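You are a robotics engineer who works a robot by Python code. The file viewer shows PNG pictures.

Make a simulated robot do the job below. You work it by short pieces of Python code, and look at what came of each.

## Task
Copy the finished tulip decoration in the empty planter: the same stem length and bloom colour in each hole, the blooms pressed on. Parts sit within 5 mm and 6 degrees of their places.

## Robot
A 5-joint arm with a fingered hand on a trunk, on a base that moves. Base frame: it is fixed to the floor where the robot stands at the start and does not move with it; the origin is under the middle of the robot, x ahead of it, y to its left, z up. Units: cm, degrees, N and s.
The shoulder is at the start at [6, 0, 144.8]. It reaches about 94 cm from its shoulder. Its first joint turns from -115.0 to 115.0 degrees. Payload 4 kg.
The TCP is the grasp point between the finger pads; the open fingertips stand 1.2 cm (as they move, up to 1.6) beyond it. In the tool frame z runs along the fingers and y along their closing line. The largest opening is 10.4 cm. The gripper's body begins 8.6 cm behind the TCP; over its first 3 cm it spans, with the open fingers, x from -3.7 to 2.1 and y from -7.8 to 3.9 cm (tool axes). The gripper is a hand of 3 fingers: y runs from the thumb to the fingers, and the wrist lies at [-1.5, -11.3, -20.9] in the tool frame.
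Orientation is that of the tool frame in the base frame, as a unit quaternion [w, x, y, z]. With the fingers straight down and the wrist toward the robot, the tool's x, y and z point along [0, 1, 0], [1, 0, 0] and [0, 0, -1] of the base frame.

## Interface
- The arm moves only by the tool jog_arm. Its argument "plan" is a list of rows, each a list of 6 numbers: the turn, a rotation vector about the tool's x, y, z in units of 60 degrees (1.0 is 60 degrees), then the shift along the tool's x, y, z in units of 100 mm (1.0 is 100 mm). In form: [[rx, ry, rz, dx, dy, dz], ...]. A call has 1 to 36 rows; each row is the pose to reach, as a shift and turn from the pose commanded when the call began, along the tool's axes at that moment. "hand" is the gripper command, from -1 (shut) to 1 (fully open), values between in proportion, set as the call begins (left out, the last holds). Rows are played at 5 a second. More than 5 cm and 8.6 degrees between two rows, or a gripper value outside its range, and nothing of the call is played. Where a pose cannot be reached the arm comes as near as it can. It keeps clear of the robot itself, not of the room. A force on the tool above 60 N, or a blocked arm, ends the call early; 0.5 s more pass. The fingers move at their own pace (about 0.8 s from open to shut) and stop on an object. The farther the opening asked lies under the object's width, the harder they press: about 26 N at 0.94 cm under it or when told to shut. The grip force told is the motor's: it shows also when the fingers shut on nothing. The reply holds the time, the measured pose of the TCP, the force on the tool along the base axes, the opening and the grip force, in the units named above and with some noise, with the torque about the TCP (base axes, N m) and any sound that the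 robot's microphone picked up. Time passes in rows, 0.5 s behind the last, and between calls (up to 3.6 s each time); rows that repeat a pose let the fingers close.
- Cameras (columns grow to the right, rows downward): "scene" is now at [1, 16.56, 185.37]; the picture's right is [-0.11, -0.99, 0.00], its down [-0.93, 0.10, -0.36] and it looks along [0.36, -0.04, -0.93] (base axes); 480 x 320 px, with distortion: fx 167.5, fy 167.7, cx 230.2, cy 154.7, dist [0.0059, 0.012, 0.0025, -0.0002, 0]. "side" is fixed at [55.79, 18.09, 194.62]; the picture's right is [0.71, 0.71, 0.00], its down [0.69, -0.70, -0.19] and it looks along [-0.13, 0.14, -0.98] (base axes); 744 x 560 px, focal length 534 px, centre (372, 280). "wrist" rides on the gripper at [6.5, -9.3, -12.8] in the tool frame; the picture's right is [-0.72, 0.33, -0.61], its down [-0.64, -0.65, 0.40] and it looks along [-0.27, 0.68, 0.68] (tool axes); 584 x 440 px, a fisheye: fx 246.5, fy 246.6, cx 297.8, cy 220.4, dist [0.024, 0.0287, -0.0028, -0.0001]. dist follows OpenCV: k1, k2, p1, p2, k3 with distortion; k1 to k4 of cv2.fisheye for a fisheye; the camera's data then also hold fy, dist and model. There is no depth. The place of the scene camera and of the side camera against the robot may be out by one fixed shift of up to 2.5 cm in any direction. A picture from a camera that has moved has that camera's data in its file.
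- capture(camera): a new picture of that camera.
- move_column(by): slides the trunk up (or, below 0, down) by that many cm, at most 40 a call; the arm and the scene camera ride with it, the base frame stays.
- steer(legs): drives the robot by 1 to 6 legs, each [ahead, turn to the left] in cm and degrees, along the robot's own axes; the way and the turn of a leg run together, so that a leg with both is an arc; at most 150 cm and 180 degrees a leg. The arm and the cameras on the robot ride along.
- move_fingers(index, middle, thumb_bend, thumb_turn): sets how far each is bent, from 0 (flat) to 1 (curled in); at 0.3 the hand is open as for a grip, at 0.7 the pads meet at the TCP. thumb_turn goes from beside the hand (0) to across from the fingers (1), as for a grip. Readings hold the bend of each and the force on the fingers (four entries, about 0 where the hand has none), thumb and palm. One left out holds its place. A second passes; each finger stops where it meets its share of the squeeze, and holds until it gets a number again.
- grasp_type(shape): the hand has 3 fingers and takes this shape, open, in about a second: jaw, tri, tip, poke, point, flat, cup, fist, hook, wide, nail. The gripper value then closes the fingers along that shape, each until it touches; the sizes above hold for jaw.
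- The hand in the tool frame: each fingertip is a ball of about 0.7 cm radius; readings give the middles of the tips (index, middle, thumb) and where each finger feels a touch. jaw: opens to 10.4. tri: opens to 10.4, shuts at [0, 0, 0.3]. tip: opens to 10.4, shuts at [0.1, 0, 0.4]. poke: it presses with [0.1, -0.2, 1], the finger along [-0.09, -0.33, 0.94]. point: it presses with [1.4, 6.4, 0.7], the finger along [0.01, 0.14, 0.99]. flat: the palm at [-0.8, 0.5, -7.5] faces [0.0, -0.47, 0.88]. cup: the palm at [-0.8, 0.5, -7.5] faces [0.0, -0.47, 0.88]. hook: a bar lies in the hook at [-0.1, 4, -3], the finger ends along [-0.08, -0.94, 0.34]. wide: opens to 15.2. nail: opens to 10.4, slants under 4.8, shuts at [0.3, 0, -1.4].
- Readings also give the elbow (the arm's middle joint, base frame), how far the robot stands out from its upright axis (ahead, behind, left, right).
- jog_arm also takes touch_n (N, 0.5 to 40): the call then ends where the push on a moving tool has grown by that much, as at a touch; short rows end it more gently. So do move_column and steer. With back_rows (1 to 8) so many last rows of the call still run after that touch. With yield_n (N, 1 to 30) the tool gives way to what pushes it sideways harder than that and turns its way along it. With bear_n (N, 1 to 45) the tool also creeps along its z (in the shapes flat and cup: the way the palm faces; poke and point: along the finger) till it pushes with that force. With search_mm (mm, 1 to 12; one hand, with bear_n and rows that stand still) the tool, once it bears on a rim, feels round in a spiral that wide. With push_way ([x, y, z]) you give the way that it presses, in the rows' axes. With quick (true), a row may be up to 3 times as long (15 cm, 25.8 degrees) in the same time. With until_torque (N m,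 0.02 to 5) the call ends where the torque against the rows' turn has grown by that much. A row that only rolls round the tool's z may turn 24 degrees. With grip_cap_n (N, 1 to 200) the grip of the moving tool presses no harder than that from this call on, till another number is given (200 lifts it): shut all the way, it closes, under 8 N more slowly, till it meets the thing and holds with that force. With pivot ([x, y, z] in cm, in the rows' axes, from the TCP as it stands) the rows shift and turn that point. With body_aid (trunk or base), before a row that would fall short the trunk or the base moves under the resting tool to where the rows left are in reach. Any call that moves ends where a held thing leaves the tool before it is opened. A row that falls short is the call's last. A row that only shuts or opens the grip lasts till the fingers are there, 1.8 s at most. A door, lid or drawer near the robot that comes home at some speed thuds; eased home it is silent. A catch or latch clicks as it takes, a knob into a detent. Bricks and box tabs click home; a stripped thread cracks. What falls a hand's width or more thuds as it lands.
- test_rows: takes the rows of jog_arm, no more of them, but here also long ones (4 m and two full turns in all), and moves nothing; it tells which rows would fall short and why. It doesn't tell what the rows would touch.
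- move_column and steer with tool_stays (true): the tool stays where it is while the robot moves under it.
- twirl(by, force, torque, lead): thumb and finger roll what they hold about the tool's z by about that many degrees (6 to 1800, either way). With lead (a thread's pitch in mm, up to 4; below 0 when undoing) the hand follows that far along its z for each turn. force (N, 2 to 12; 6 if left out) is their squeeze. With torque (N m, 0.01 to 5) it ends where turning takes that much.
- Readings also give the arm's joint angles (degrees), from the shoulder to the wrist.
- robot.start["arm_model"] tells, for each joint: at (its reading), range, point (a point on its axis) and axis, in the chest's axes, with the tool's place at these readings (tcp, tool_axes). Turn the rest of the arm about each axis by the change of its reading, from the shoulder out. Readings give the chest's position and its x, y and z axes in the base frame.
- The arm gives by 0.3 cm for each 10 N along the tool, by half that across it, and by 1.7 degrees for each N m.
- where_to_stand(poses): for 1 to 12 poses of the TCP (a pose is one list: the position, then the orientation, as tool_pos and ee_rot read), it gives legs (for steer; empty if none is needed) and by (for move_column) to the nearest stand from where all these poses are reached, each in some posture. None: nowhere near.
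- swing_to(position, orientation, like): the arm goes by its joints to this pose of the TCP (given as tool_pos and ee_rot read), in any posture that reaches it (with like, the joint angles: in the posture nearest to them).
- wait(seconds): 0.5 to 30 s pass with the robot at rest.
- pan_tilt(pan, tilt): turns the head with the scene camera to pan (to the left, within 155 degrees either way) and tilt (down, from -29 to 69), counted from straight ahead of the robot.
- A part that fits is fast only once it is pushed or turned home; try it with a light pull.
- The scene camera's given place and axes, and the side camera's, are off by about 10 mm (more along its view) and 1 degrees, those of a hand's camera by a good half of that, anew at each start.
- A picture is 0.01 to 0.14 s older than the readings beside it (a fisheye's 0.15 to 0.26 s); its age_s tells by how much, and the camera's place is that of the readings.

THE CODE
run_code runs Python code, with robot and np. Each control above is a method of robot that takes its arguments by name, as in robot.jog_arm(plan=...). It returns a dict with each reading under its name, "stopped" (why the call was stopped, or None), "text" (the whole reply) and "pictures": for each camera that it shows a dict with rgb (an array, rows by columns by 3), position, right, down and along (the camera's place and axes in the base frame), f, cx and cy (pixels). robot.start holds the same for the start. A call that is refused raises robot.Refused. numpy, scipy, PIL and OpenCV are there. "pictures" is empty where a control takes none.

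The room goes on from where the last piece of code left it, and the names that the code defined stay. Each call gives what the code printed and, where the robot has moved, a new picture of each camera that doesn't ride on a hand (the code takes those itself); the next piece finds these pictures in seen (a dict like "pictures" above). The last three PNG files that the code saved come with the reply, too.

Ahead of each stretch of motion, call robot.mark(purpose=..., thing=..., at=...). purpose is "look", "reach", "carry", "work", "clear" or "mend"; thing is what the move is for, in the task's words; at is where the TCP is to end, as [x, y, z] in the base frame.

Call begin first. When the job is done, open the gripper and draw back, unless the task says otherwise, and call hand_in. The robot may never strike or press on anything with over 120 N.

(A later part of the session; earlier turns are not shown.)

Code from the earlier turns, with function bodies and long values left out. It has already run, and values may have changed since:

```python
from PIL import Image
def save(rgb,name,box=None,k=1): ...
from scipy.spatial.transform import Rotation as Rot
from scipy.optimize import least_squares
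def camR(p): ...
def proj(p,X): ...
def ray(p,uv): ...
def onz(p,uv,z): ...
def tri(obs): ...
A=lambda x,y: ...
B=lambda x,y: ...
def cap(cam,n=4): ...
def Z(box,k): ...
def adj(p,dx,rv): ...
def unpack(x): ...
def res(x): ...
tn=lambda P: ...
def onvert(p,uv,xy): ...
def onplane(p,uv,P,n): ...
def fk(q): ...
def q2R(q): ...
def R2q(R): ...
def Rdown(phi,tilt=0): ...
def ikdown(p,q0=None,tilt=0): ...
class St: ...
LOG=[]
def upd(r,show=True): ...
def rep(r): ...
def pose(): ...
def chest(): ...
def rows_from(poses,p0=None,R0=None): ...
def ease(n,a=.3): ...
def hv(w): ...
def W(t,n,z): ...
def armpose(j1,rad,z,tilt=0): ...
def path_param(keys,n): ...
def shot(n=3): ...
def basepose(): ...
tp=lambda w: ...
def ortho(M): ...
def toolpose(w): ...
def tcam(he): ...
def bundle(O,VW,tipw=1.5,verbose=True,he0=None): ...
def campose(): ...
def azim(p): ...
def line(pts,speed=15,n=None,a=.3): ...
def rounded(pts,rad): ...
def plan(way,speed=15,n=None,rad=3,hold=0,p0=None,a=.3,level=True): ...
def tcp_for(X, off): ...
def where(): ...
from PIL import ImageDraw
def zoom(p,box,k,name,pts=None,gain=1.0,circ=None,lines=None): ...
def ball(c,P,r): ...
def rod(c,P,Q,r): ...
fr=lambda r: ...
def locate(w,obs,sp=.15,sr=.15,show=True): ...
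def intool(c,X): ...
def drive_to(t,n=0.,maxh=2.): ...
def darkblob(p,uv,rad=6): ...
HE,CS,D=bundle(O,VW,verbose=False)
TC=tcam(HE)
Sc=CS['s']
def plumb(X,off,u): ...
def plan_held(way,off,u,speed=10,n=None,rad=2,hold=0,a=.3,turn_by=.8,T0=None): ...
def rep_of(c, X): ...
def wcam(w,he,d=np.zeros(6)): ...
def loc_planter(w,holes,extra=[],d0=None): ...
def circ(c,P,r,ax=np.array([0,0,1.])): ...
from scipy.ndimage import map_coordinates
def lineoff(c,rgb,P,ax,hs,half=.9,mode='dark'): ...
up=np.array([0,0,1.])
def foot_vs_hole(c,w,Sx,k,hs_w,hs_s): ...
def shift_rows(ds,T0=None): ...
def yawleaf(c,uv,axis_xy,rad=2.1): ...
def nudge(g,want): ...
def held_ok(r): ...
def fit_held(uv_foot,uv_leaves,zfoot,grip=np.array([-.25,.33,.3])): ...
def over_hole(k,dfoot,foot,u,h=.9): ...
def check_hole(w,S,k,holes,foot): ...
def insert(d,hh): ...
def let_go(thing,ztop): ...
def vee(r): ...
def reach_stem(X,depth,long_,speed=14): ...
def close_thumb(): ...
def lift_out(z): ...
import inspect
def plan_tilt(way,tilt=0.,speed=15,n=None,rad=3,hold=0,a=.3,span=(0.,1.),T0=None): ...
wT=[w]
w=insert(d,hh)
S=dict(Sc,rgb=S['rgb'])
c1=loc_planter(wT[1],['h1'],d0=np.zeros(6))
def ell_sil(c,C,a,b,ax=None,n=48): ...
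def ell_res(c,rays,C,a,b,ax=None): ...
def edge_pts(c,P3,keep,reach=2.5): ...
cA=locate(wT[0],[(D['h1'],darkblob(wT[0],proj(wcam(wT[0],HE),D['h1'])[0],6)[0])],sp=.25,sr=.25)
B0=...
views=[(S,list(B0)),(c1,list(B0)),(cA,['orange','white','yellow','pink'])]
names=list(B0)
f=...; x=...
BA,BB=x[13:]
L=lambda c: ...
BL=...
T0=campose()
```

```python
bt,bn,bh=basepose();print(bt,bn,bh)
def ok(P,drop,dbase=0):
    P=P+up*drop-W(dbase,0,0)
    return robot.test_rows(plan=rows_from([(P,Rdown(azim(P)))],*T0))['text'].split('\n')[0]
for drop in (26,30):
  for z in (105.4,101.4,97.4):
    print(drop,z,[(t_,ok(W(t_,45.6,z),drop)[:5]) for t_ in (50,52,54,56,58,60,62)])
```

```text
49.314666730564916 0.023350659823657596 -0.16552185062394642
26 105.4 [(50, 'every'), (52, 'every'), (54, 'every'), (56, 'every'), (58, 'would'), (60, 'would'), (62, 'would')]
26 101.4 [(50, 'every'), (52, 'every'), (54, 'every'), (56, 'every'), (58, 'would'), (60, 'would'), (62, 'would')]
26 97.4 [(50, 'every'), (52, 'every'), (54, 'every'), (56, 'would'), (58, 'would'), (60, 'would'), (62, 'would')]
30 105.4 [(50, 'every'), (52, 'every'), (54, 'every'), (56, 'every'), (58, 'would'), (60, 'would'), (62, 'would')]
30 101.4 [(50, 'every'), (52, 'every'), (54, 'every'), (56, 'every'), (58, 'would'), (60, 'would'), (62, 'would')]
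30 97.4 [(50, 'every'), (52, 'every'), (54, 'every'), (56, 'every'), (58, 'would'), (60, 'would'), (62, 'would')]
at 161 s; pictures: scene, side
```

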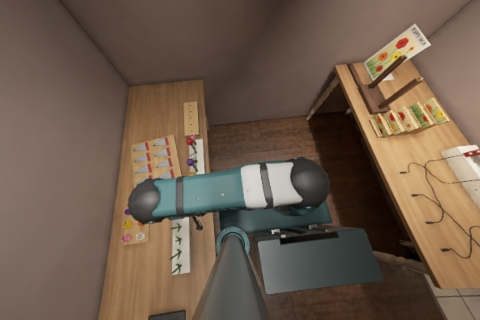

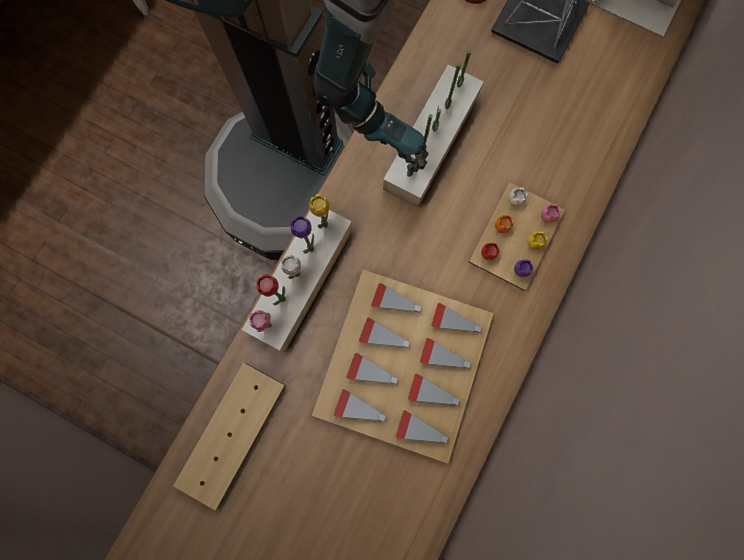

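```python
print([(t_,ok(W(t_,45.6,z),34)[:5]) for z in (105.4,97.4,92) for t_ in (54,56,57)],ok(BL['purple'],34,13.5)[:60],ok(BL['pink'],34)[:60])
p,R=campose();q=tn(p)
e=W(48.5,64.5,93.5)
robot.mark(purpose='clear',thing='short stem',at=[float(v) for v in e])
r=upd(robot.move_fingers(thumb_bend=.61));fr(r)
rows=plan_tilt([p+W(0,.4,.8),p+W(0,.5,95.2-q[2]),W(45,56,95.4),e],speed=17,rad=[.6,1.6,6],span=(.2,.8),a=.35)
print(len(rows),robot.test_rows(plan=rows)['text'].split('\n')[0])
r=upd(robot.jog_arm(plan=rows));fr(r)
w=shot();where();Image.fromarray(w['rgb']).resize((1168,880),Image.BICUBIC).save('b.png')
```

```text
[(54, 'every'), (56, 'every'), (57, 'every'), (54, 'every'), (56, 'every'), (57, 'would'), (54, 'every'), (56, 'would'), (57, 'would')] every row is in reach every row is in reach
t=162.1 stopped: None | tcp [30.3  55.13 90.03] tn [44.125 44.837 90.03 ] az 0.88 z [ 0.183  0.031 -0.983] | F [-0.2, 0.5, 0.8] M [0.01, 0.02, 0.01] | w 2.25 0.2
{'mean force': [0.35, -0.04, 0.15], 'shape': 'fingers', 'bend': [0.61, 0.7, 0.62, 1.0], 'finger forces': [0.0, 0.1, 0.1, 0.1, 0.1, 0.0], 'fingertips': [[0.16, 1.75, 0.45], [-1.15, 0.79, 0.43], [0.0, -1.89, 0.29]]}
12 every row is in reach
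t=164.9 stopped: None | tcp [47.64 64.78 93.8 ] tn [48.397 64.216 93.8  ] az 3.29 z [ 0.002 -0.001 -1.   ] | F [0.6, 0.2, 0.7] M [0.03, -0.04, 0.0] | w 2.29 0.0
{'shape': 'fingers', 'bend': [0.61, 0.7, 0.61, 1.0], 'finger forces': [0.0, 0.0, 0.0, 0.0, 0.0, 0.1], 'fingertips': [[0.16, 1.75, 0.45], [-1.15, 0.79, 0.43], [0.03, -2.05, 0.33]]}
cam tcp [48.486 64.44  93.799] az 3.26 (ideal 3.26) tilt t,n [-0.05   0.139]
at 165 s; pictures: scene, side, b.png
```

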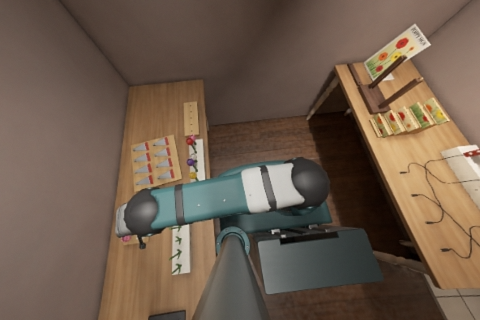

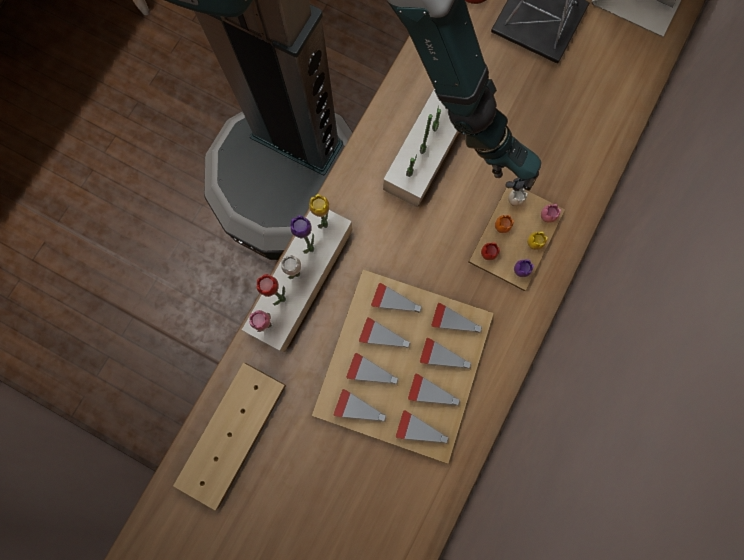

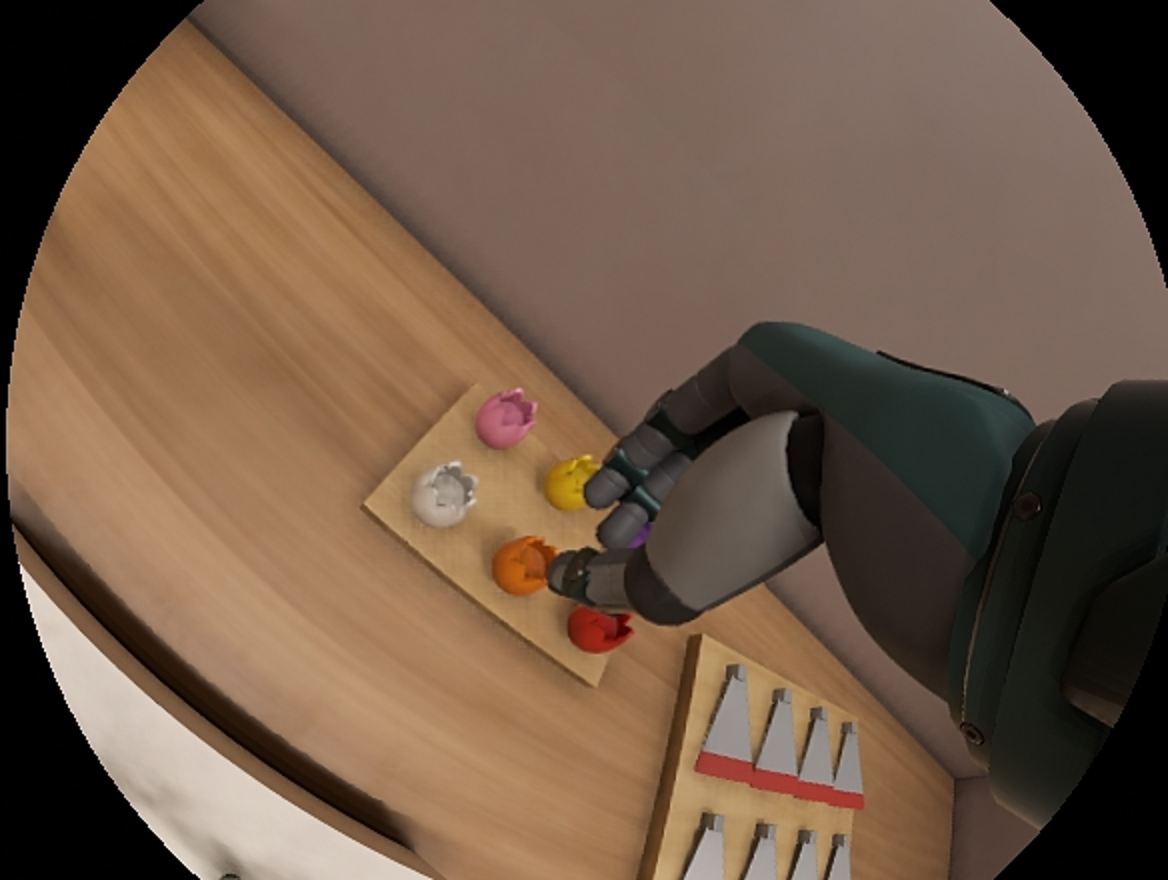

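```python
robot.mark(purpose='reach',thing='pink bloom',at=[float(v) for v in BL['pink']])
r=upd(robot.move_column(by=-33,tool_stays=True));print(r['text'][-300:])
r=upd(robot.grasp_type(shape='tri'));fr(r)
w=shot();where();print(basepose(),r['chest position'],r['elbow'],r['joint angles'])
c0=wcam(w,HE)
L=lambda c:[proj(c,ell_sil(c,BL[k],BA,BB)) for k in names]
zoom(c0,(170,180,330,350),6,'a.png',lines=L(c0),pts=proj(c0,[D['tFR'],D['tFL'],D['tBR']]));
```

```text
t=167.3 stopped: None | tcp [47.69 64.79 93.84] tn [48.392 64.267 93.84 ] az 3.29 z [ 0.002 -0.001 -1.   ] | F [-0.2, 0.3, -0.1] M [0.0, 0.02, 0.0] | w 2.29 0.1
 as the arm can: row 1
trunk travel left (down, up): [-96.0, 3.0]
robot x, y, heading: [-14.39, 47.64, -73.5]
stands out: [28.6, 28.6, 69.2, 32.6]
chest position: [-14.04, 47.29, 144.67]
chest axes: [[0.284, -0.9588, 0.0], [0.9588, 0.284, -0.0003], [0.0003, 0.0001, 1.0]]
head pan, tilt: [-6.2, 68.8]
t=168.2 stopped: None | tcp [47.69 64.8  93.84] tn [48.402 64.27  93.84 ] az 3.29 z [ 0.002 -0.001 -1.   ] | F [0.3, 0.2, 0.6] M [0.0, 0.0, 0.04] | w 9.55 0.0
{'shape': 'tri', 'bend': [0.32, 0.32, 0.35, 0.98], 'finger forces': [0.0, 0.1, 0.0, 0.1, 0.0, 0.0], 'fingertips': [[0.68, 5.71, 0.37], [-1.01, 5.56, 0.42], [0.06, -5.7, 0.17]]}
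cam tcp [48.494 64.497 93.848] az 3.27 (ideal 3.23) tilt t,n [-0.056  0.191]
(np.float64(49.34822767284903), np.float64(0.08558941907383871), np.float64(-0.16552185062394642)) [-14.07, 47.3, 144.64] [19.81, 53.16, 145.07] [-93.4, 83.1, 0.0, 70.8, 0.0, -11.0, -0.1]
at 168 s; pictures: scene, side, a.png
```

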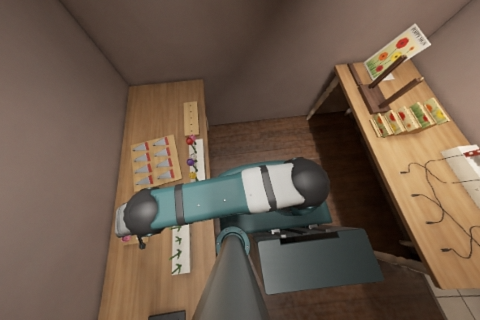

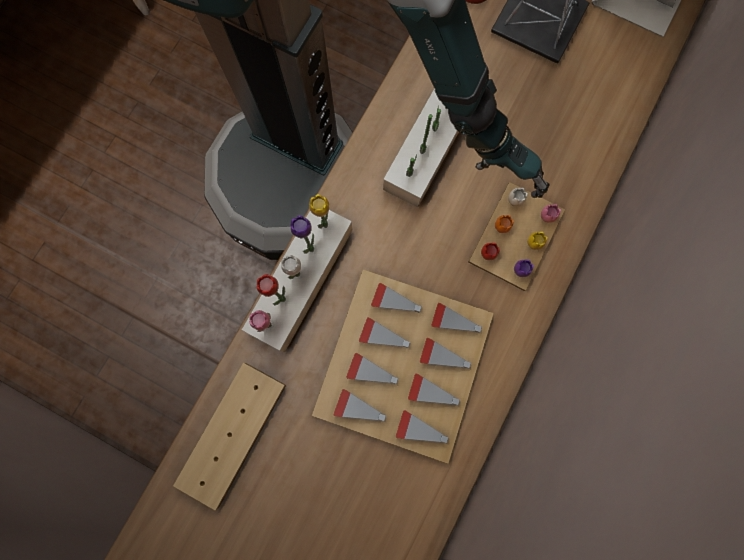

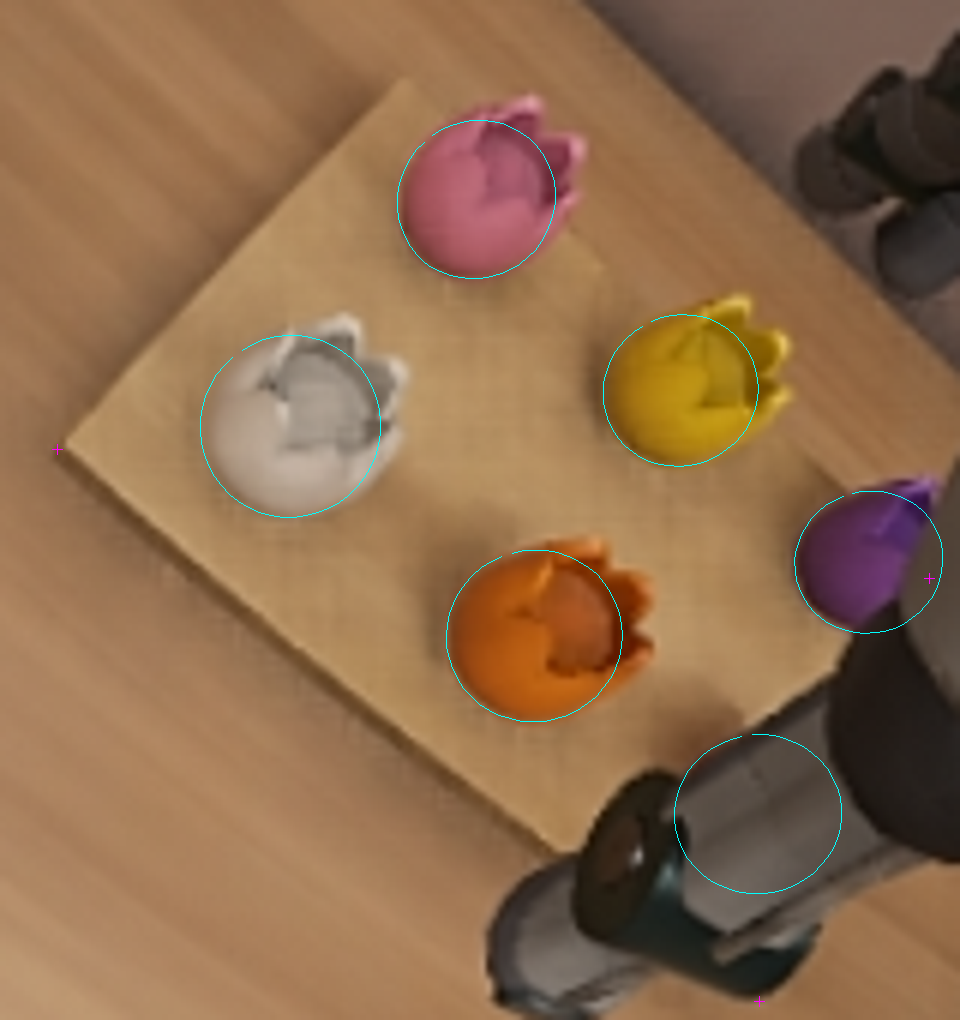

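```python
print(LOG[-2]['text'])
```

```text
clock: 167.3
tool_pos: [47.69, 64.79, 93.84]
ee_rot: [0.001, 0.574, 0.819, 0.0]
ft_force: [-0.2, 0.3, -0.1]
moment: [0.0, 0.02, 0.0]
grip_width: 2.29
grip_force: 0.1
shape: fingers
bend: [0.61, 0.7, 0.61, 1.0]
finger forces: [0.0, 0.0, 0.0, 0.0, 0.0, 0.0]
fingertips: [[0.16, 1.75, 0.45], [-1.15, 0.79, 0.43], [0.03, -2.05, 0.33]]
joint angles: [-93.4, 83.2, 0.0, 70.7, 0.0, -11.0, -0.1]
elbow: [19.81, 53.16, 145.07]
out of reach, approached as far as the arm can: row 1
trunk travel left (down, up): [-96.0, 3.0]
robot x, y, heading: [-14.39, 47.64, -73.5]
stands out: [28.6, 28.6, 69.2, 32.6]
chest position: [-14.04, 47.29, 144.67]
chest axes: [[0.284, -0.9588, 0.0], [0.9588, 0.284, -0.0003], [0.0003, 0.0001, 1.0]]
head pan, tilt: [-6.2, 68.8]
at 168 s; pictures: none, as the robot has not moved
```

```python
T0=campose();p,R=T0
for h in (1,5,15,25,33):
    print(h,robot.test_rows(plan=rows_from([(p+up*h,R)],p,R))['text'].split('\n')[0][:250])
print(robot.test_rows(plan=[[0,0,0,0,0,0]])['text'])
print([ (l['clock'],l['text'].split('elbow')[1][:160]) for l in LOG if 'out of reach' in l.get('text','')])
P=BL['pink'];R_=Rdown(azim(P));qq=Rot.from_matrix(R_).as_quat()[[3,0,1,2]]
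print(robot.where_to_stand(poses=[[*map(float,P),*map(float,qq)]])['text'])
```

```text
1 every row is in reach
5 every row is in reach
15 every row is in reach
25 every row is in reach
33 every row is in reach
every row is in reach
fingertips at the last pose, as now bent (base frame): [[52.9, 67.6, 93.6], [53.6, 66.1, 93.5], [42.1, 62.8, 93.7]]
[(167.3, ': [19.81, 53.16, 145.07]\nout of reach, approached as far as the arm can: row 1\ntrunk travel left (down, up): [-96.0, 3.0]\nrobot x, y, heading: [-14.39, 47.64, -')]
legs: [[0.0, 30.0]]
by: -40.0
at 168 s; pictures: scene, side
```

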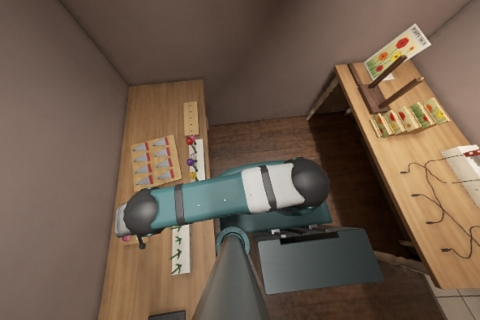

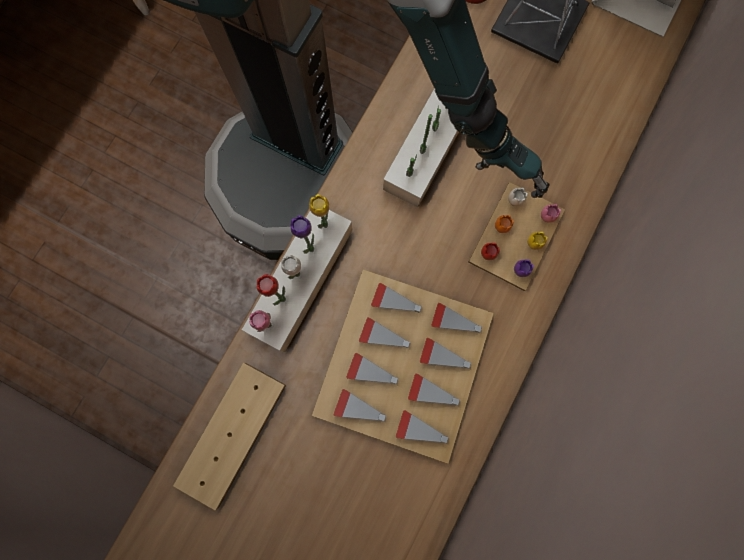

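```python
r=upd(robot.move_column(by=-16,tool_stays=True));print(r['text'])
```

```text
t=170.6 stopped: None | tcp [47.77 64.84 94.04] tn [48.417 64.358 94.04 ] az 3.29 z [ 0.002 -0.001 -1.   ] | F [1.2, -1.3, -0.4] M [0.0, -0.03, 0.02] | w 9.93 0.1
clock: 170.6
tool_pos: [47.77, 64.84, 94.04]
ee_rot: [0.001, 0.574, 0.819, 0.0]
ft_force: [1.2, -1.3, -0.4]
moment: [0.0, -0.03, 0.02]
grip_width: 9.93
grip_force: 0.1
shape: tri
bend: [0.31, 0.3, 0.32, 0.97]
finger forces: [0.0, 0.0, 0.0, 0.0, 0.0, 0.0]
fingertips: [[0.81, 5.75, 0.34], [-0.85, 5.97, 0.46], [-0.02, -5.97, 0.06]]
joint angles: [-93.4, 82.4, 0.0, 71.4, 0.0, -10.9, -0.1]
elbow: [19.81, 53.16, 145.07]
out of reach, approached as far as the arm can: row 1
trunk travel left (down, up): [-95.6, 3.4]
robot x, y, heading: [-14.39, 47.64, -73.5]
stands out: [28.6, 28.6, 72.1, 32.6]
chest position: [-14.1, 47.28, 144.17]
chest axes: [[0.284, -0.9588, 0.0], [0.9588, 0.284, -0.0003], [0.0003, 0.0001, 1.0]]
head pan, tilt: [-6.2, 68.8]
at 171 s; pictures: scene, side
```

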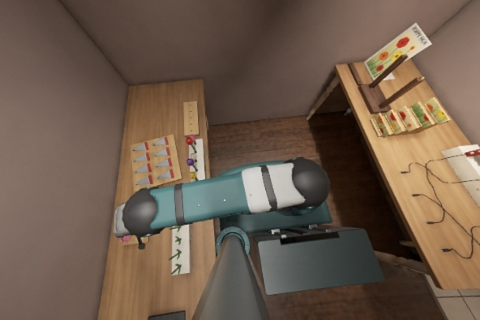

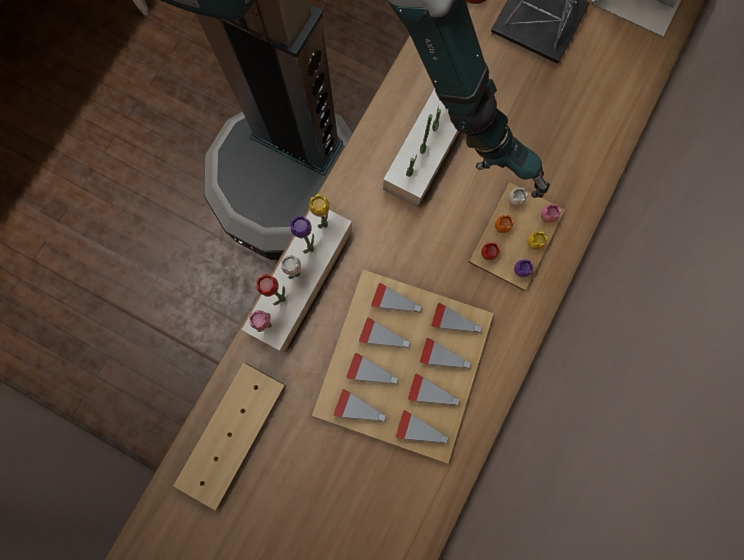

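```python
def grip_tcp(C): return tcp_for(C,[0,0,.3])
e=grip_tcp(BL['pink']);e[2]=84.6+32
rows=plan([e],speed=22,a=.35)
print(len(rows),robot.test_rows(plan=rows)['text'].split('\n')[0])
r=upd(robot.jog_arm(plan=rows,hand=hv(5.9)));fr(r)
where();print(r['joint angles'],r['chest position'])
if r['stopped'] is None and abs(r['tool_pos'][2]-116.6)<.8:
    r=upd(robot.move_column(by=-32));fr(r);print(r['joint angles'],r['chest position'],r['elbow'])
w=shot();where()
c0=wcam(w,HE)
zoom(c0,(170,170,370,360),6,'a.png',lines=L(c0)+[ball(TC,t,.65) for t in w['tips']],pts=proj(c0,[D['tFR'],D['tFL'],D['tBR']]));
```

```text
10 every row is in reach
t=173.0 stopped: None | tcp [ 58.77  71.89 116.73] tn [ 52.016  76.918 116.73 ] az 5.35 z [ 0.  0. -1.] | F [-0.8, 0.8, 0.6] M [-0.03, -0.01, 0.0] | w 5.87 0.0
{'shape': 'tri', 'bend': [0.47, 0.47, 0.47, 1.0], 'finger forces': [0.1, 0.0, 0.1, 0.1, 0.1, 0.0], 'fingertips': [[0.85, 3.6, 0.34], [-0.84, 3.66, 0.48], [-0.02, -3.7, 0.35]]}
cam tcp [ 52.052  76.978 116.749] az 5.38 (ideal 5.36) tilt t,n [ 0.076 -0.019]
[-95.5, 70.5, 0.0, 49.2, 0.0, 23.3, -0.1] [-14.09, 47.27, 144.17]
t=177.6 stopped: None | tcp [58.63 71.98 84.79] tn [52.143 76.81  84.79 ] az 5.35 z [ 0.  0. -1.] | F [0.2, -0.5, -0.7] M [-0.01, -0.02, 0.0] | w 5.87 0.1
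{'shape': 'tri', 'bend': [0.47, 0.47, 0.47, 1.0], 'finger forces': [0.0, 0.1, 0.0, 0.0, 0.1, 0.0], 'fingertips': [[0.85, 3.6, 0.34], [-0.84, 3.66, 0.48], [-0.02, -3.7, 0.35]]}
[-95.6, 70.8, 0.0, 49.0, 0.0, 23.2, 0.0] [-14.07, 47.35, 112.57] [18.46, 54.06, 120.28]
cam tcp [52.217 76.896 84.754] az 5.38 (ideal 5.44) tilt t,n [ 0.046 -0.008]
at 178 s; pictures: scene, side, a.png
```

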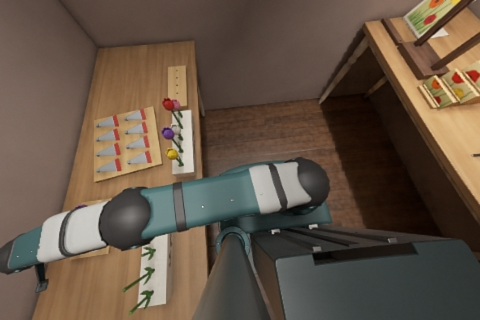

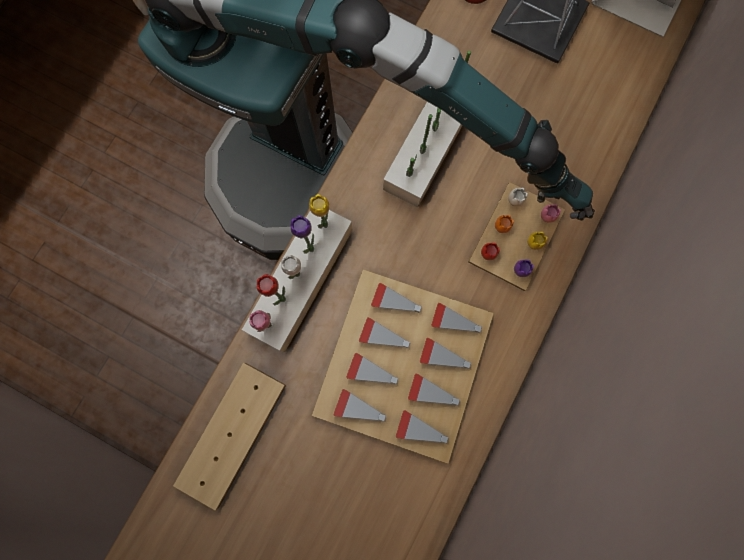

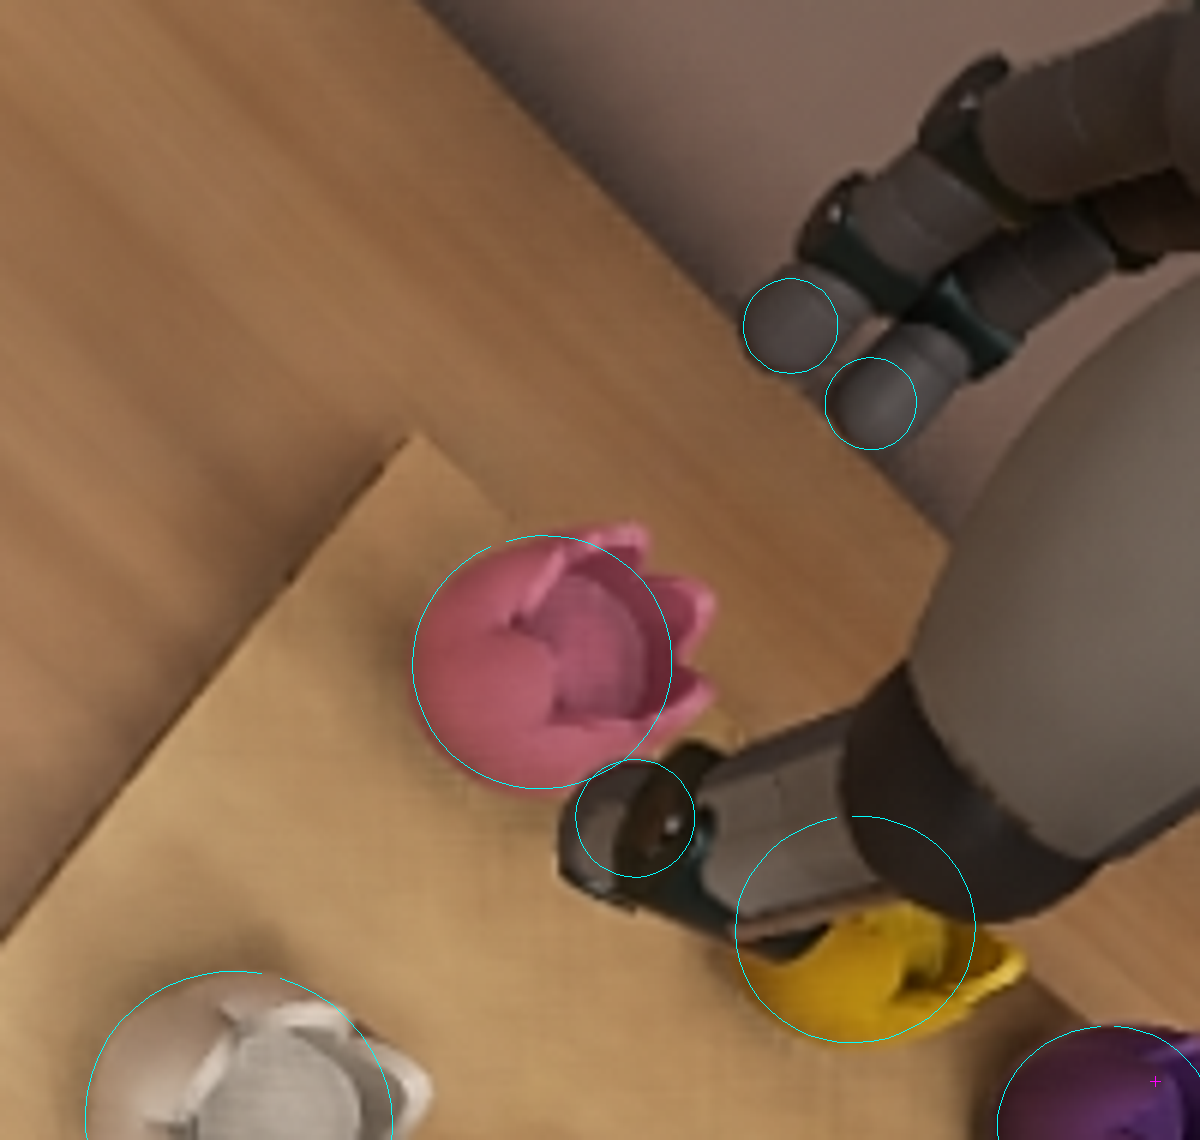

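```python
wP=w
zoom(wP,(230,245,300,310),16,'a.png',gain=1.3)
im=Image.open('a.png');dr=ImageDraw.Draw(im)
for x_ in range(0,im.width,100): dr.text((x_,0),str(x_),fill=(255,255,255))
for y_ in range(0,im.height,100): dr.text((0,y_),str(y_),fill=(255,255,255))
im.save('a.png')
S=cap('side',8);S=dict(Sc,rgb=S['rgb'])
Sn=cap('scene',6)
zoom(Sn,(150,85,205,180),10,'b.png',gain=1.2)
```

```text
at 178 s; pictures: a.png, b.png
```

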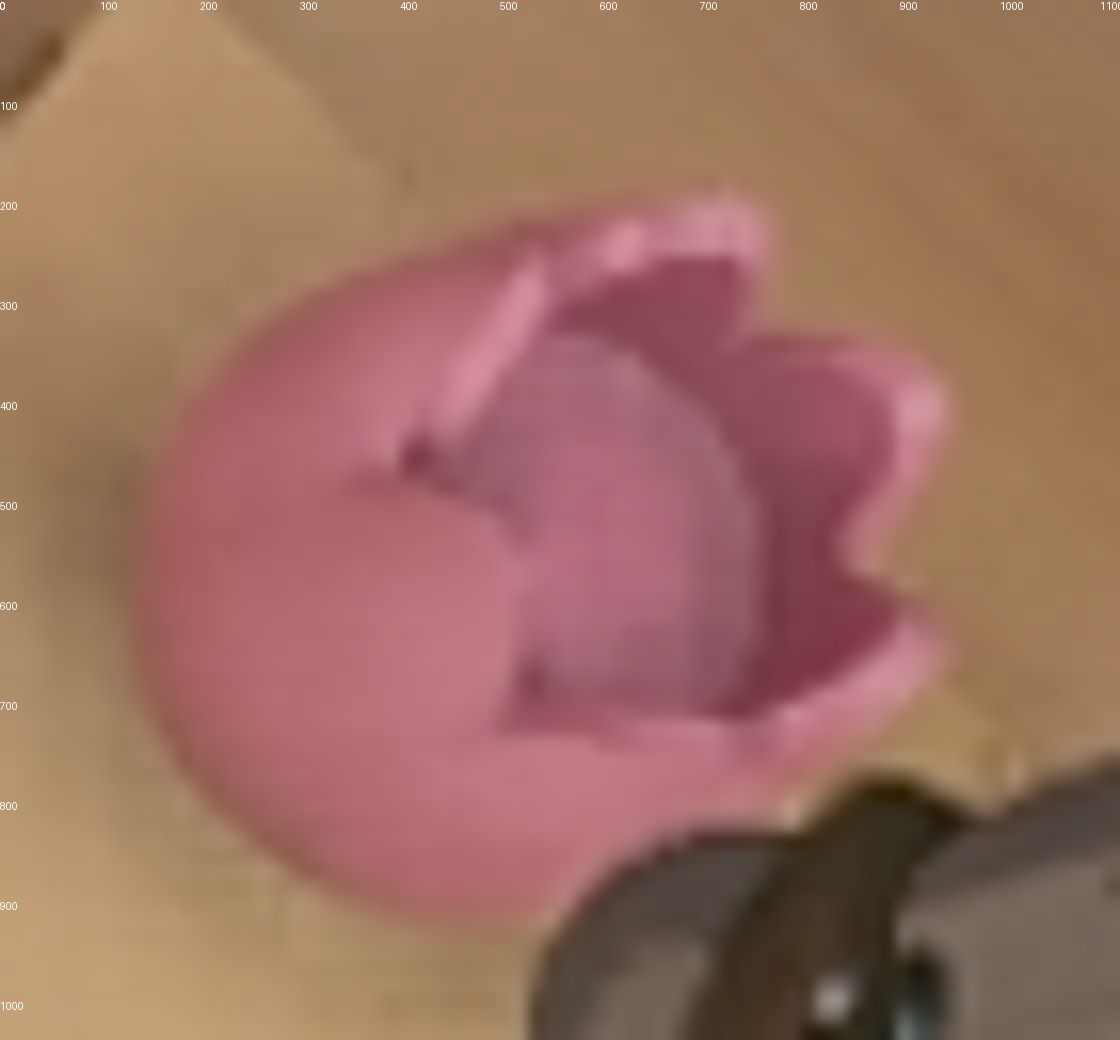

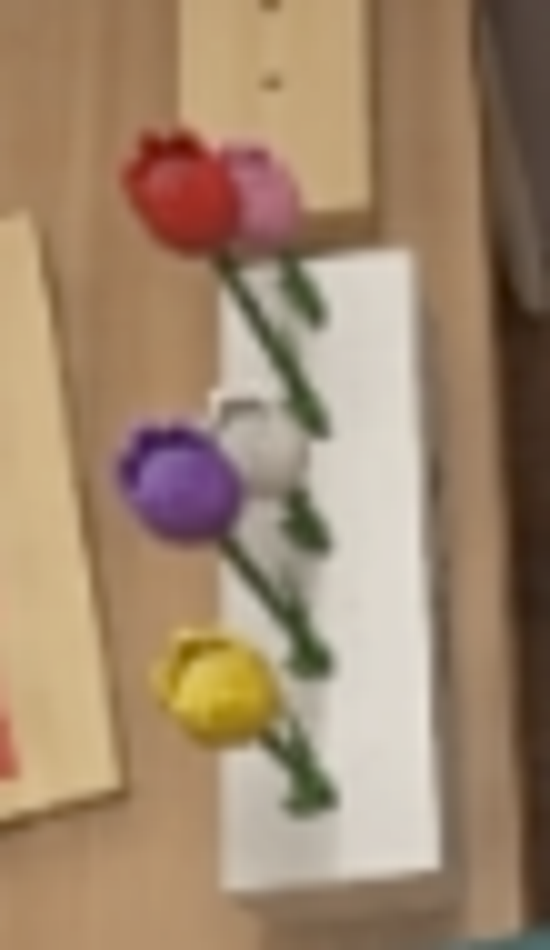

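```python
z16=Z((230,245),16)
tips_uv=np.array([z16(*q) for q in [(735,218),(925,397),(922,643),(735,733),(520,555),(535,272)]])
cP=wcam(wP,HE)
def hexa(C,r_,zt,ph): return np.array([[C[0]+r_*np.cos(ph-k*np.pi/3),C[1]+r_*np.sin(ph-k*np.pi/3),zt] for k in range(6)])
x=np.r_[BL['pink'],1.9,2.1,1.6,82.3,1.0]
for it in range(3):
    P3=ell_sil(cP,x[:3],x[3],x[4],n=72);uvp=proj(cP,P3)
    uv=edge_pts(cP,P3,(P3[:,2]<x[2]+.05)&~((uvp[:,0]>261)&(uvp[:,1]>290)),reach=2.5)
    Rr=np.array([ray(cP,q) for q in uv])
    P3s=ell_sil(S,x[:3],x[3],x[4]);uvs=edge_pts(S,P3s,P3s[:,2]<x[2]+.05,reach=1.5);Rs=np.array([ray(S,q) for q in uvs])
    f=lambda x:np.r_[ell_res(cP,Rr,x[:3],x[3],x[4])/.02,ell_res(S,Rs,x[:3],x[3],x[4])/.1,(proj(cP,hexa(x[:2],x[5],x[6],x[7]))-tips_uv).ravel()/.6]
    best=min((least_squares(f,np.r_[x[:7],ph],loss='soft_l1') for ph in np.arange(6)+.1),key=lambda o:o.cost);x=best.x
print(tn(x[:3]),x[3:],np.round(best.fun[-12:]*.6,1),np.std(best.fun[:len(Rr)])*.02)
print('in tool',intool(cP,x[:3]))
zoom(cP,(230,245,300,310),16,'a.png',gain=1.3,lines=[proj(cP,ell_sil(cP,x[:3],x[3],x[4])),circ(cP,np.r_[x[:2],x[6]],x[5]),circ(cP,np.r_[x[:2],80.7],1.35),circ(cP,np.r_[x[:2],77.15],.6)],pts=proj(cP,hexa(x[:2],x[5],x[6],x[7])));xP=x
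```

```text
[52.043 76.866 79.162] [ 1.916  2.457 -1.405 81.707  3.958] [ 0.5  0.2  0.2 -0.2  0.2  0.2 -0.6  0.3  0.2  0.3  0.1  1.3] 0.018021731262489224
in tool [-0.174 -0.046  5.592]
at 178 s; pictures: a.png
```

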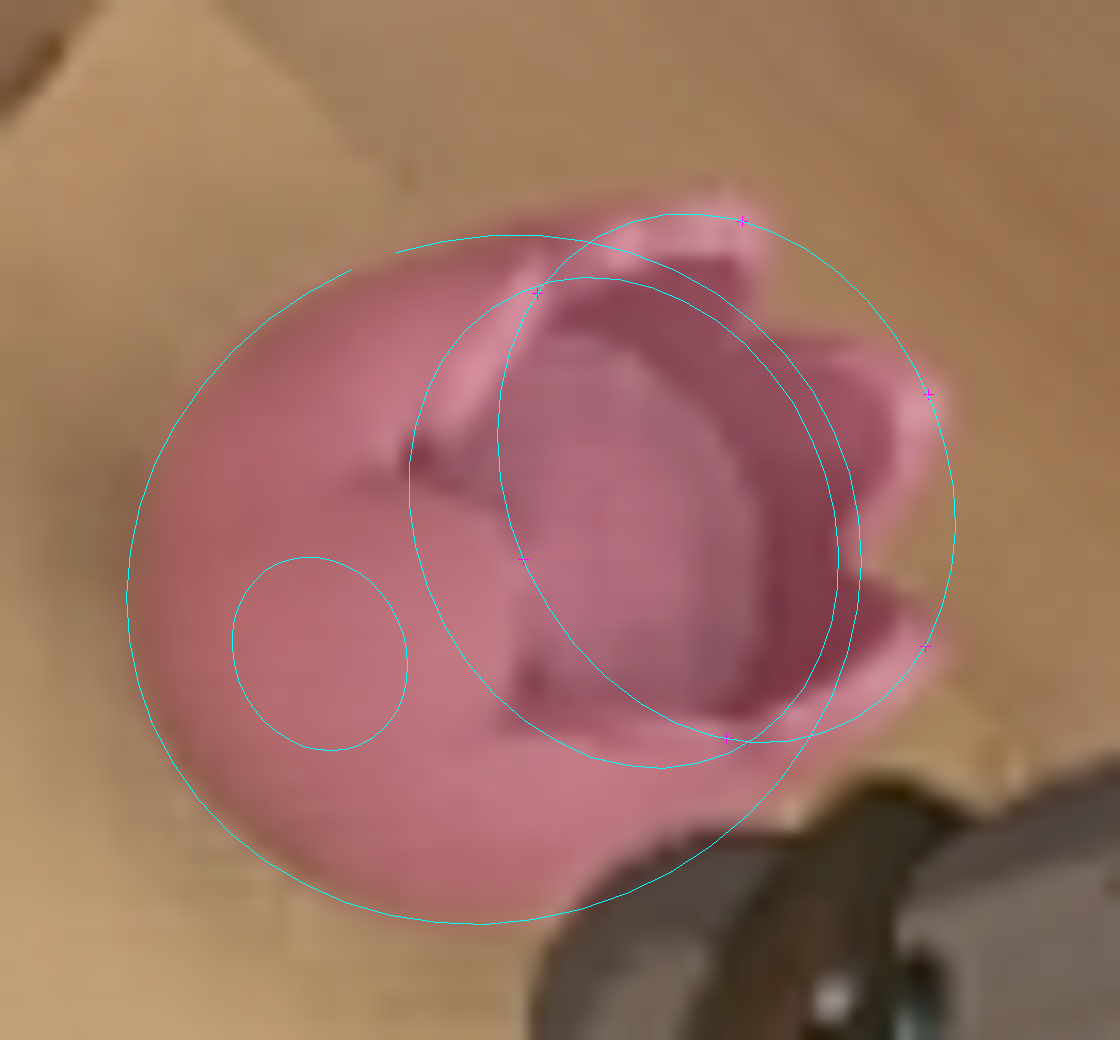

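```python
BA,BB,BT,BH=1.916,2.457,1.405,2.545   # radius, lower half height, tip radius, tips above the centre
T0=campose();p,R=T0;g=intool(cP,xP[:3])
d=R@np.array([g[0],g[1]-.04,0]);d[2]=79.88-p[2]
rows=plan([p+d*[1,1,.35],p+d],n=5,rad=.8,a=.4,p0=T0)
r=upd(robot.jog_arm(plan=rows));where()
w=shot();zoom(w,(220,180,380,340),6,'b.png',gain=1.3,lines=[ball(TC,t,.65) for t in w['tips']]+[proj(TC,ell_sil(TC,np.array([0,.04,.72]),BA,BB))])
r=upd(robot.jog_arm(plan=[[0,0,0,0,0,0]],hand=-1,grip_cap_n=16));fr(r)
w=shot();zoom(w,(220,180,380,340),6,'a.png',gain=1.3,lines=[ball(TC,t,.65) for t in w['tips']]+[proj(TC,ell_sil(TC,np.array([0,.04,.72]),BA,BB))]);
```

```text
t=178.9 stopped: None | tcp [58.62 71.74 79.95] tn [51.916 76.731 79.95 ] az 5.35 z [ 0.002 -0.001 -1.   ] | F [-0.6, -0.3, 0.2] M [0.01, 0.0, -0.02] | w 5.87 0.0
cam tcp [51.959 76.825 79.879] az 5.31 (ideal 5.25) tilt t,n [-0.109 -0.01 ]
t=180.7 stopped: None | tcp [58.62 71.73 79.94] tn [51.906 76.728 79.94 ] az 5.35 z [ 0.  0. -1.] | F [-0.1, 0.5, -0.5] M [0.02, -0.01, -0.03] | w 3.11 16.2
{'mean force': [0.24, 0.22, 0.11], 'shape': 'tri', 'bend': [0.59, 0.6, 0.57, 1.0], 'finger forces': [8.0, 6.4, 0.0, 0.1, 14.1, 0.0], 'fingertips': [[0.93, 2.13, 0.47], [-0.88, 2.11, 0.35], [-0.02, -2.41, 0.28]], 'touch': [[0.86, 1.71, 0.41], [-0.74, 1.6, 0.45], [0.1, -1.97, 0.3]]}
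at 181 s; pictures: scene, side, b.png, a.png
```

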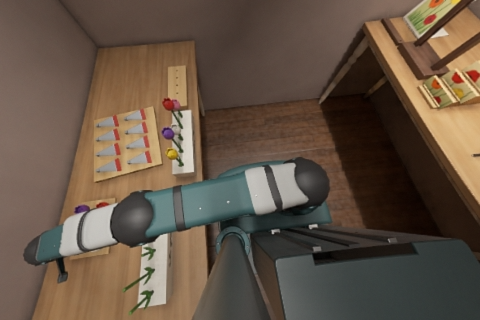

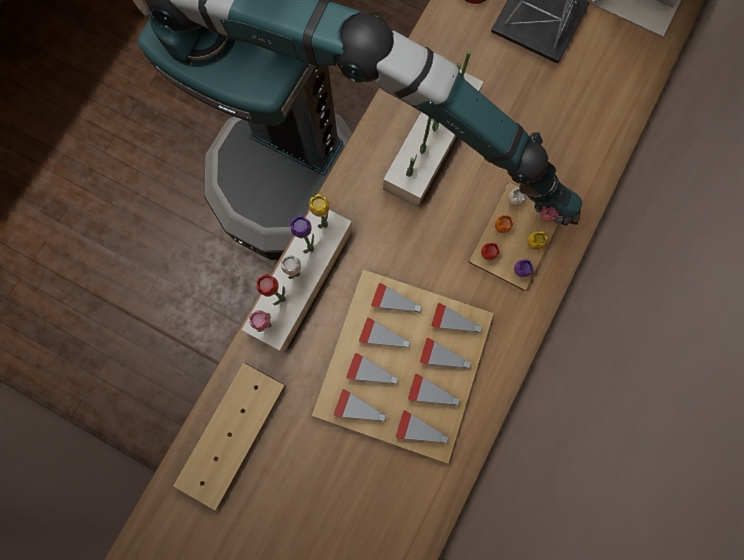

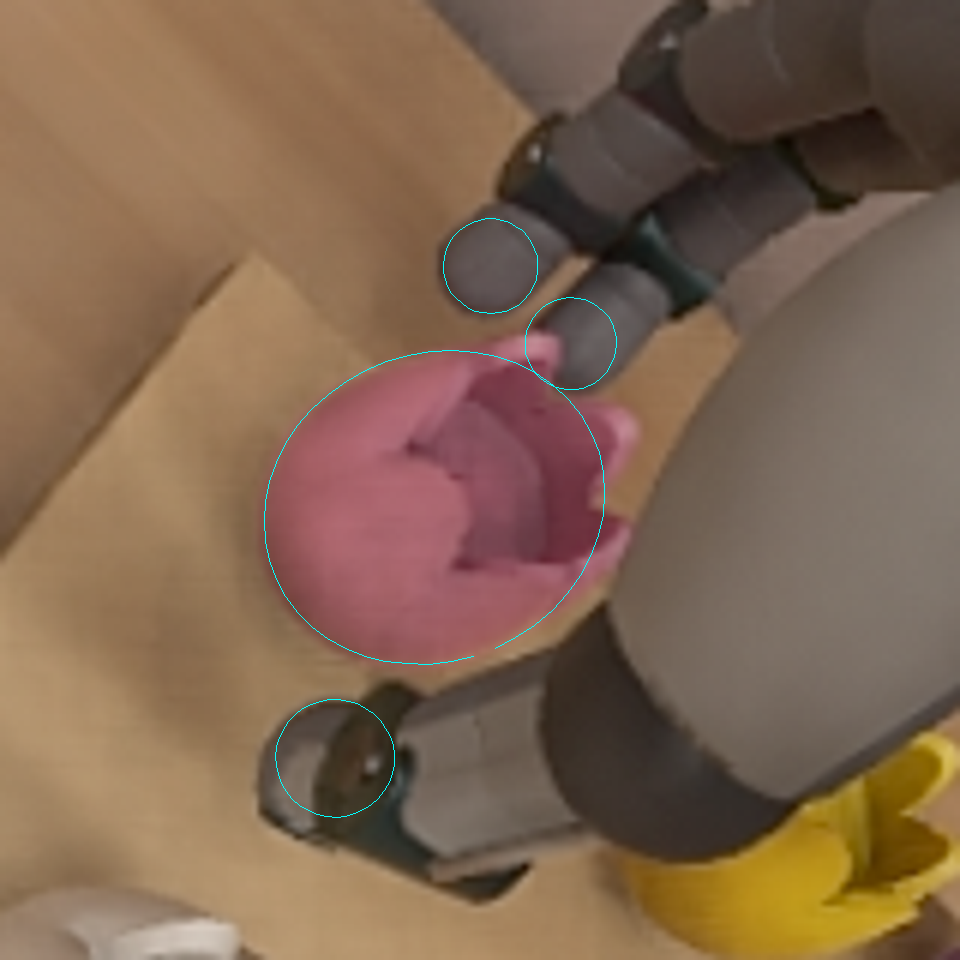

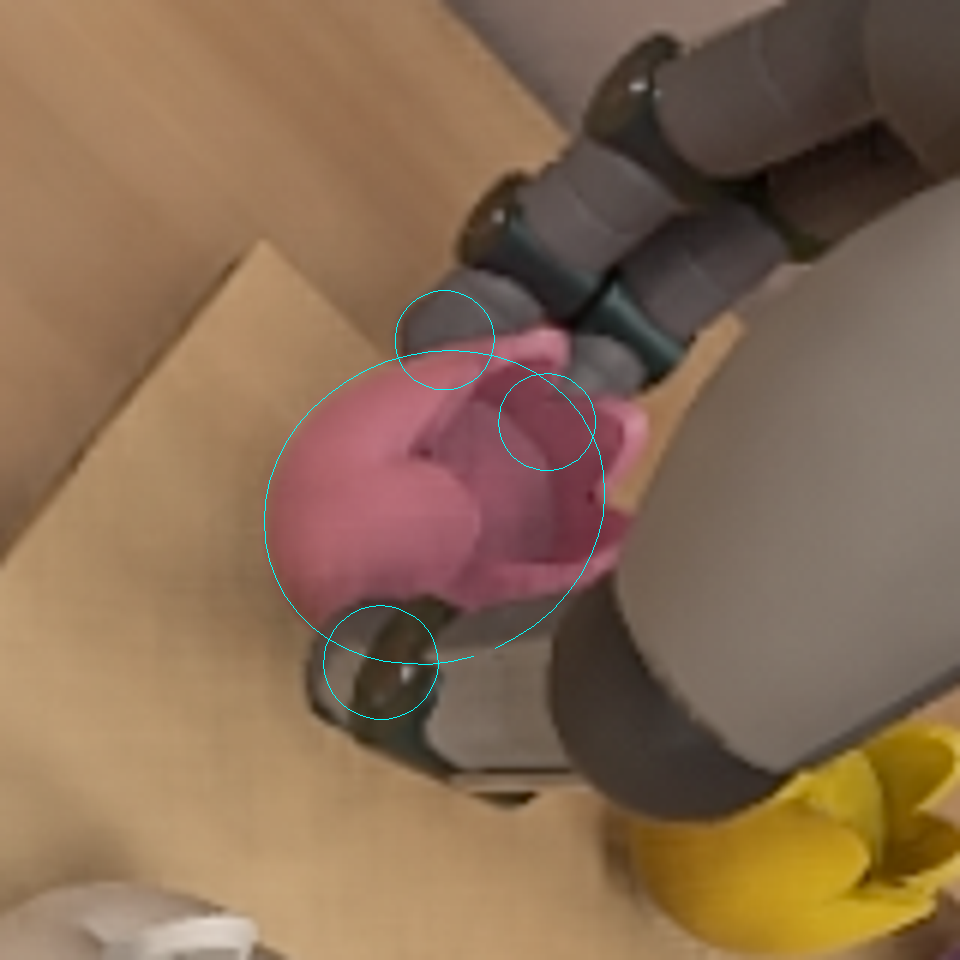

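```python
TOP={'h1':91.35,'h2':99.35,'h3':91.35,'h4':99.35,'h5':95.35};BLOOMED=set()
def segd(P,a,b):
    e=b-a;k=np.clip(((P-a)@e)/(e@e),0,1);return np.linalg.norm(P-a-k[:,None]*e,axis=1)
def boxd(P,lo,hi): return np.linalg.norm(np.maximum(0,np.maximum(np.array(lo)-P,P-np.array(hi))),axis=1)
def clearance(rows,T0,skip=(),held=True,wide=3.6):
    cp,Rc=chest();sh=cp+Rc@np.array([6,0,0]);p0,R0=T0;out={}
    for row in rows:
        p=p0+R0@np.array(row[3:])*10;R=R0@Rot.from_rotvec(np.array(row[:3])*np.radians(60)).as_matrix()
        wr=p+R@np.array([-1.5,-11.3,-20.9]);v=wr-sh;Ld=np.linalg.norm(v);a_=(34.15**2-35.66**2+Ld**2)/(2*Ld);nu=up-v/Ld*v[2]/Ld;nu/=np.linalg.norm(nu)
        el=sh+v/Ld*a_+nu*np.sqrt(max(0,34.15**2-a_**2))
        for k,zt in TOP.items():
            zs=np.arange(83,zt+.01,.5);P=np.c_[np.tile(D[k][:2],(len(zs),1)),zs];rad=np.where(zs<89.7,2.1,.4)
            if k in BLOOMED: P=np.r_[P,[[*D[k][:2],zt+.2],[*D[k][:2],zt+1.5]]];rad=np.r_[rad,1.95,1.9]
            Q=(P-p)@R
            parts={'body':boxd(Q,[-3.7,-7.8,-11.6],[2.4,4.5,-8.6]),'neck':segd(Q,np.array([-1,-4,-13.]),np.array([-1.5,-11.3,-20.9]))-4.8,'cam':segd(Q,np.array([6.5,-9.3,-13.]),np.array([3,-10,-16.]))-2.8,'arm':segd(P,wr,el)-4.8}
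            if k not in skip:
                parts['fing']=np.minimum(boxd(Q,[-2.8,-5.8,-8.6],[2.4,5.5,-2.5]),boxd(Q,[-1.9,-wide-.8,-2.5],[1.8,wide+.8,1.2]))
                if held: parts['bloom']=segd(Q,np.array([0,0,0.]),np.array([0,0,1.]))-1.95
            for nm,dd in parts.items():
                m=(dd-rad).min()
                if m<out.get(k,(99,))[0]: out[k]=(round(float(m),1),nm)
    return out
T0=campose();p,R=T0
robot.mark(purpose='carry',thing='pink bloom',at=[float(v) for v in np.r_[D['h1'][:2],92.3]])
e=np.r_[D['h1'][:2],96.0]
rows=plan([p+up*7.5,W(44.6,52,96.8),e],speed=21,rad=[4.5,4],a=.35,hold=1,p0=T0)
print(len(rows),clearance(rows,T0),robot.test_rows(plan=rows)['text'].split('\n')[0])
```

```text
16 {'h1': (1.4, 'bloom'), 'h2': (2.5, 'fing'), 'h3': (9.1, 'bloom'), 'h4': (9.7, 'cam'), 'h5': (16.1, 'cam')} every row is in reach
at 181 s; pictures: scene, side
```

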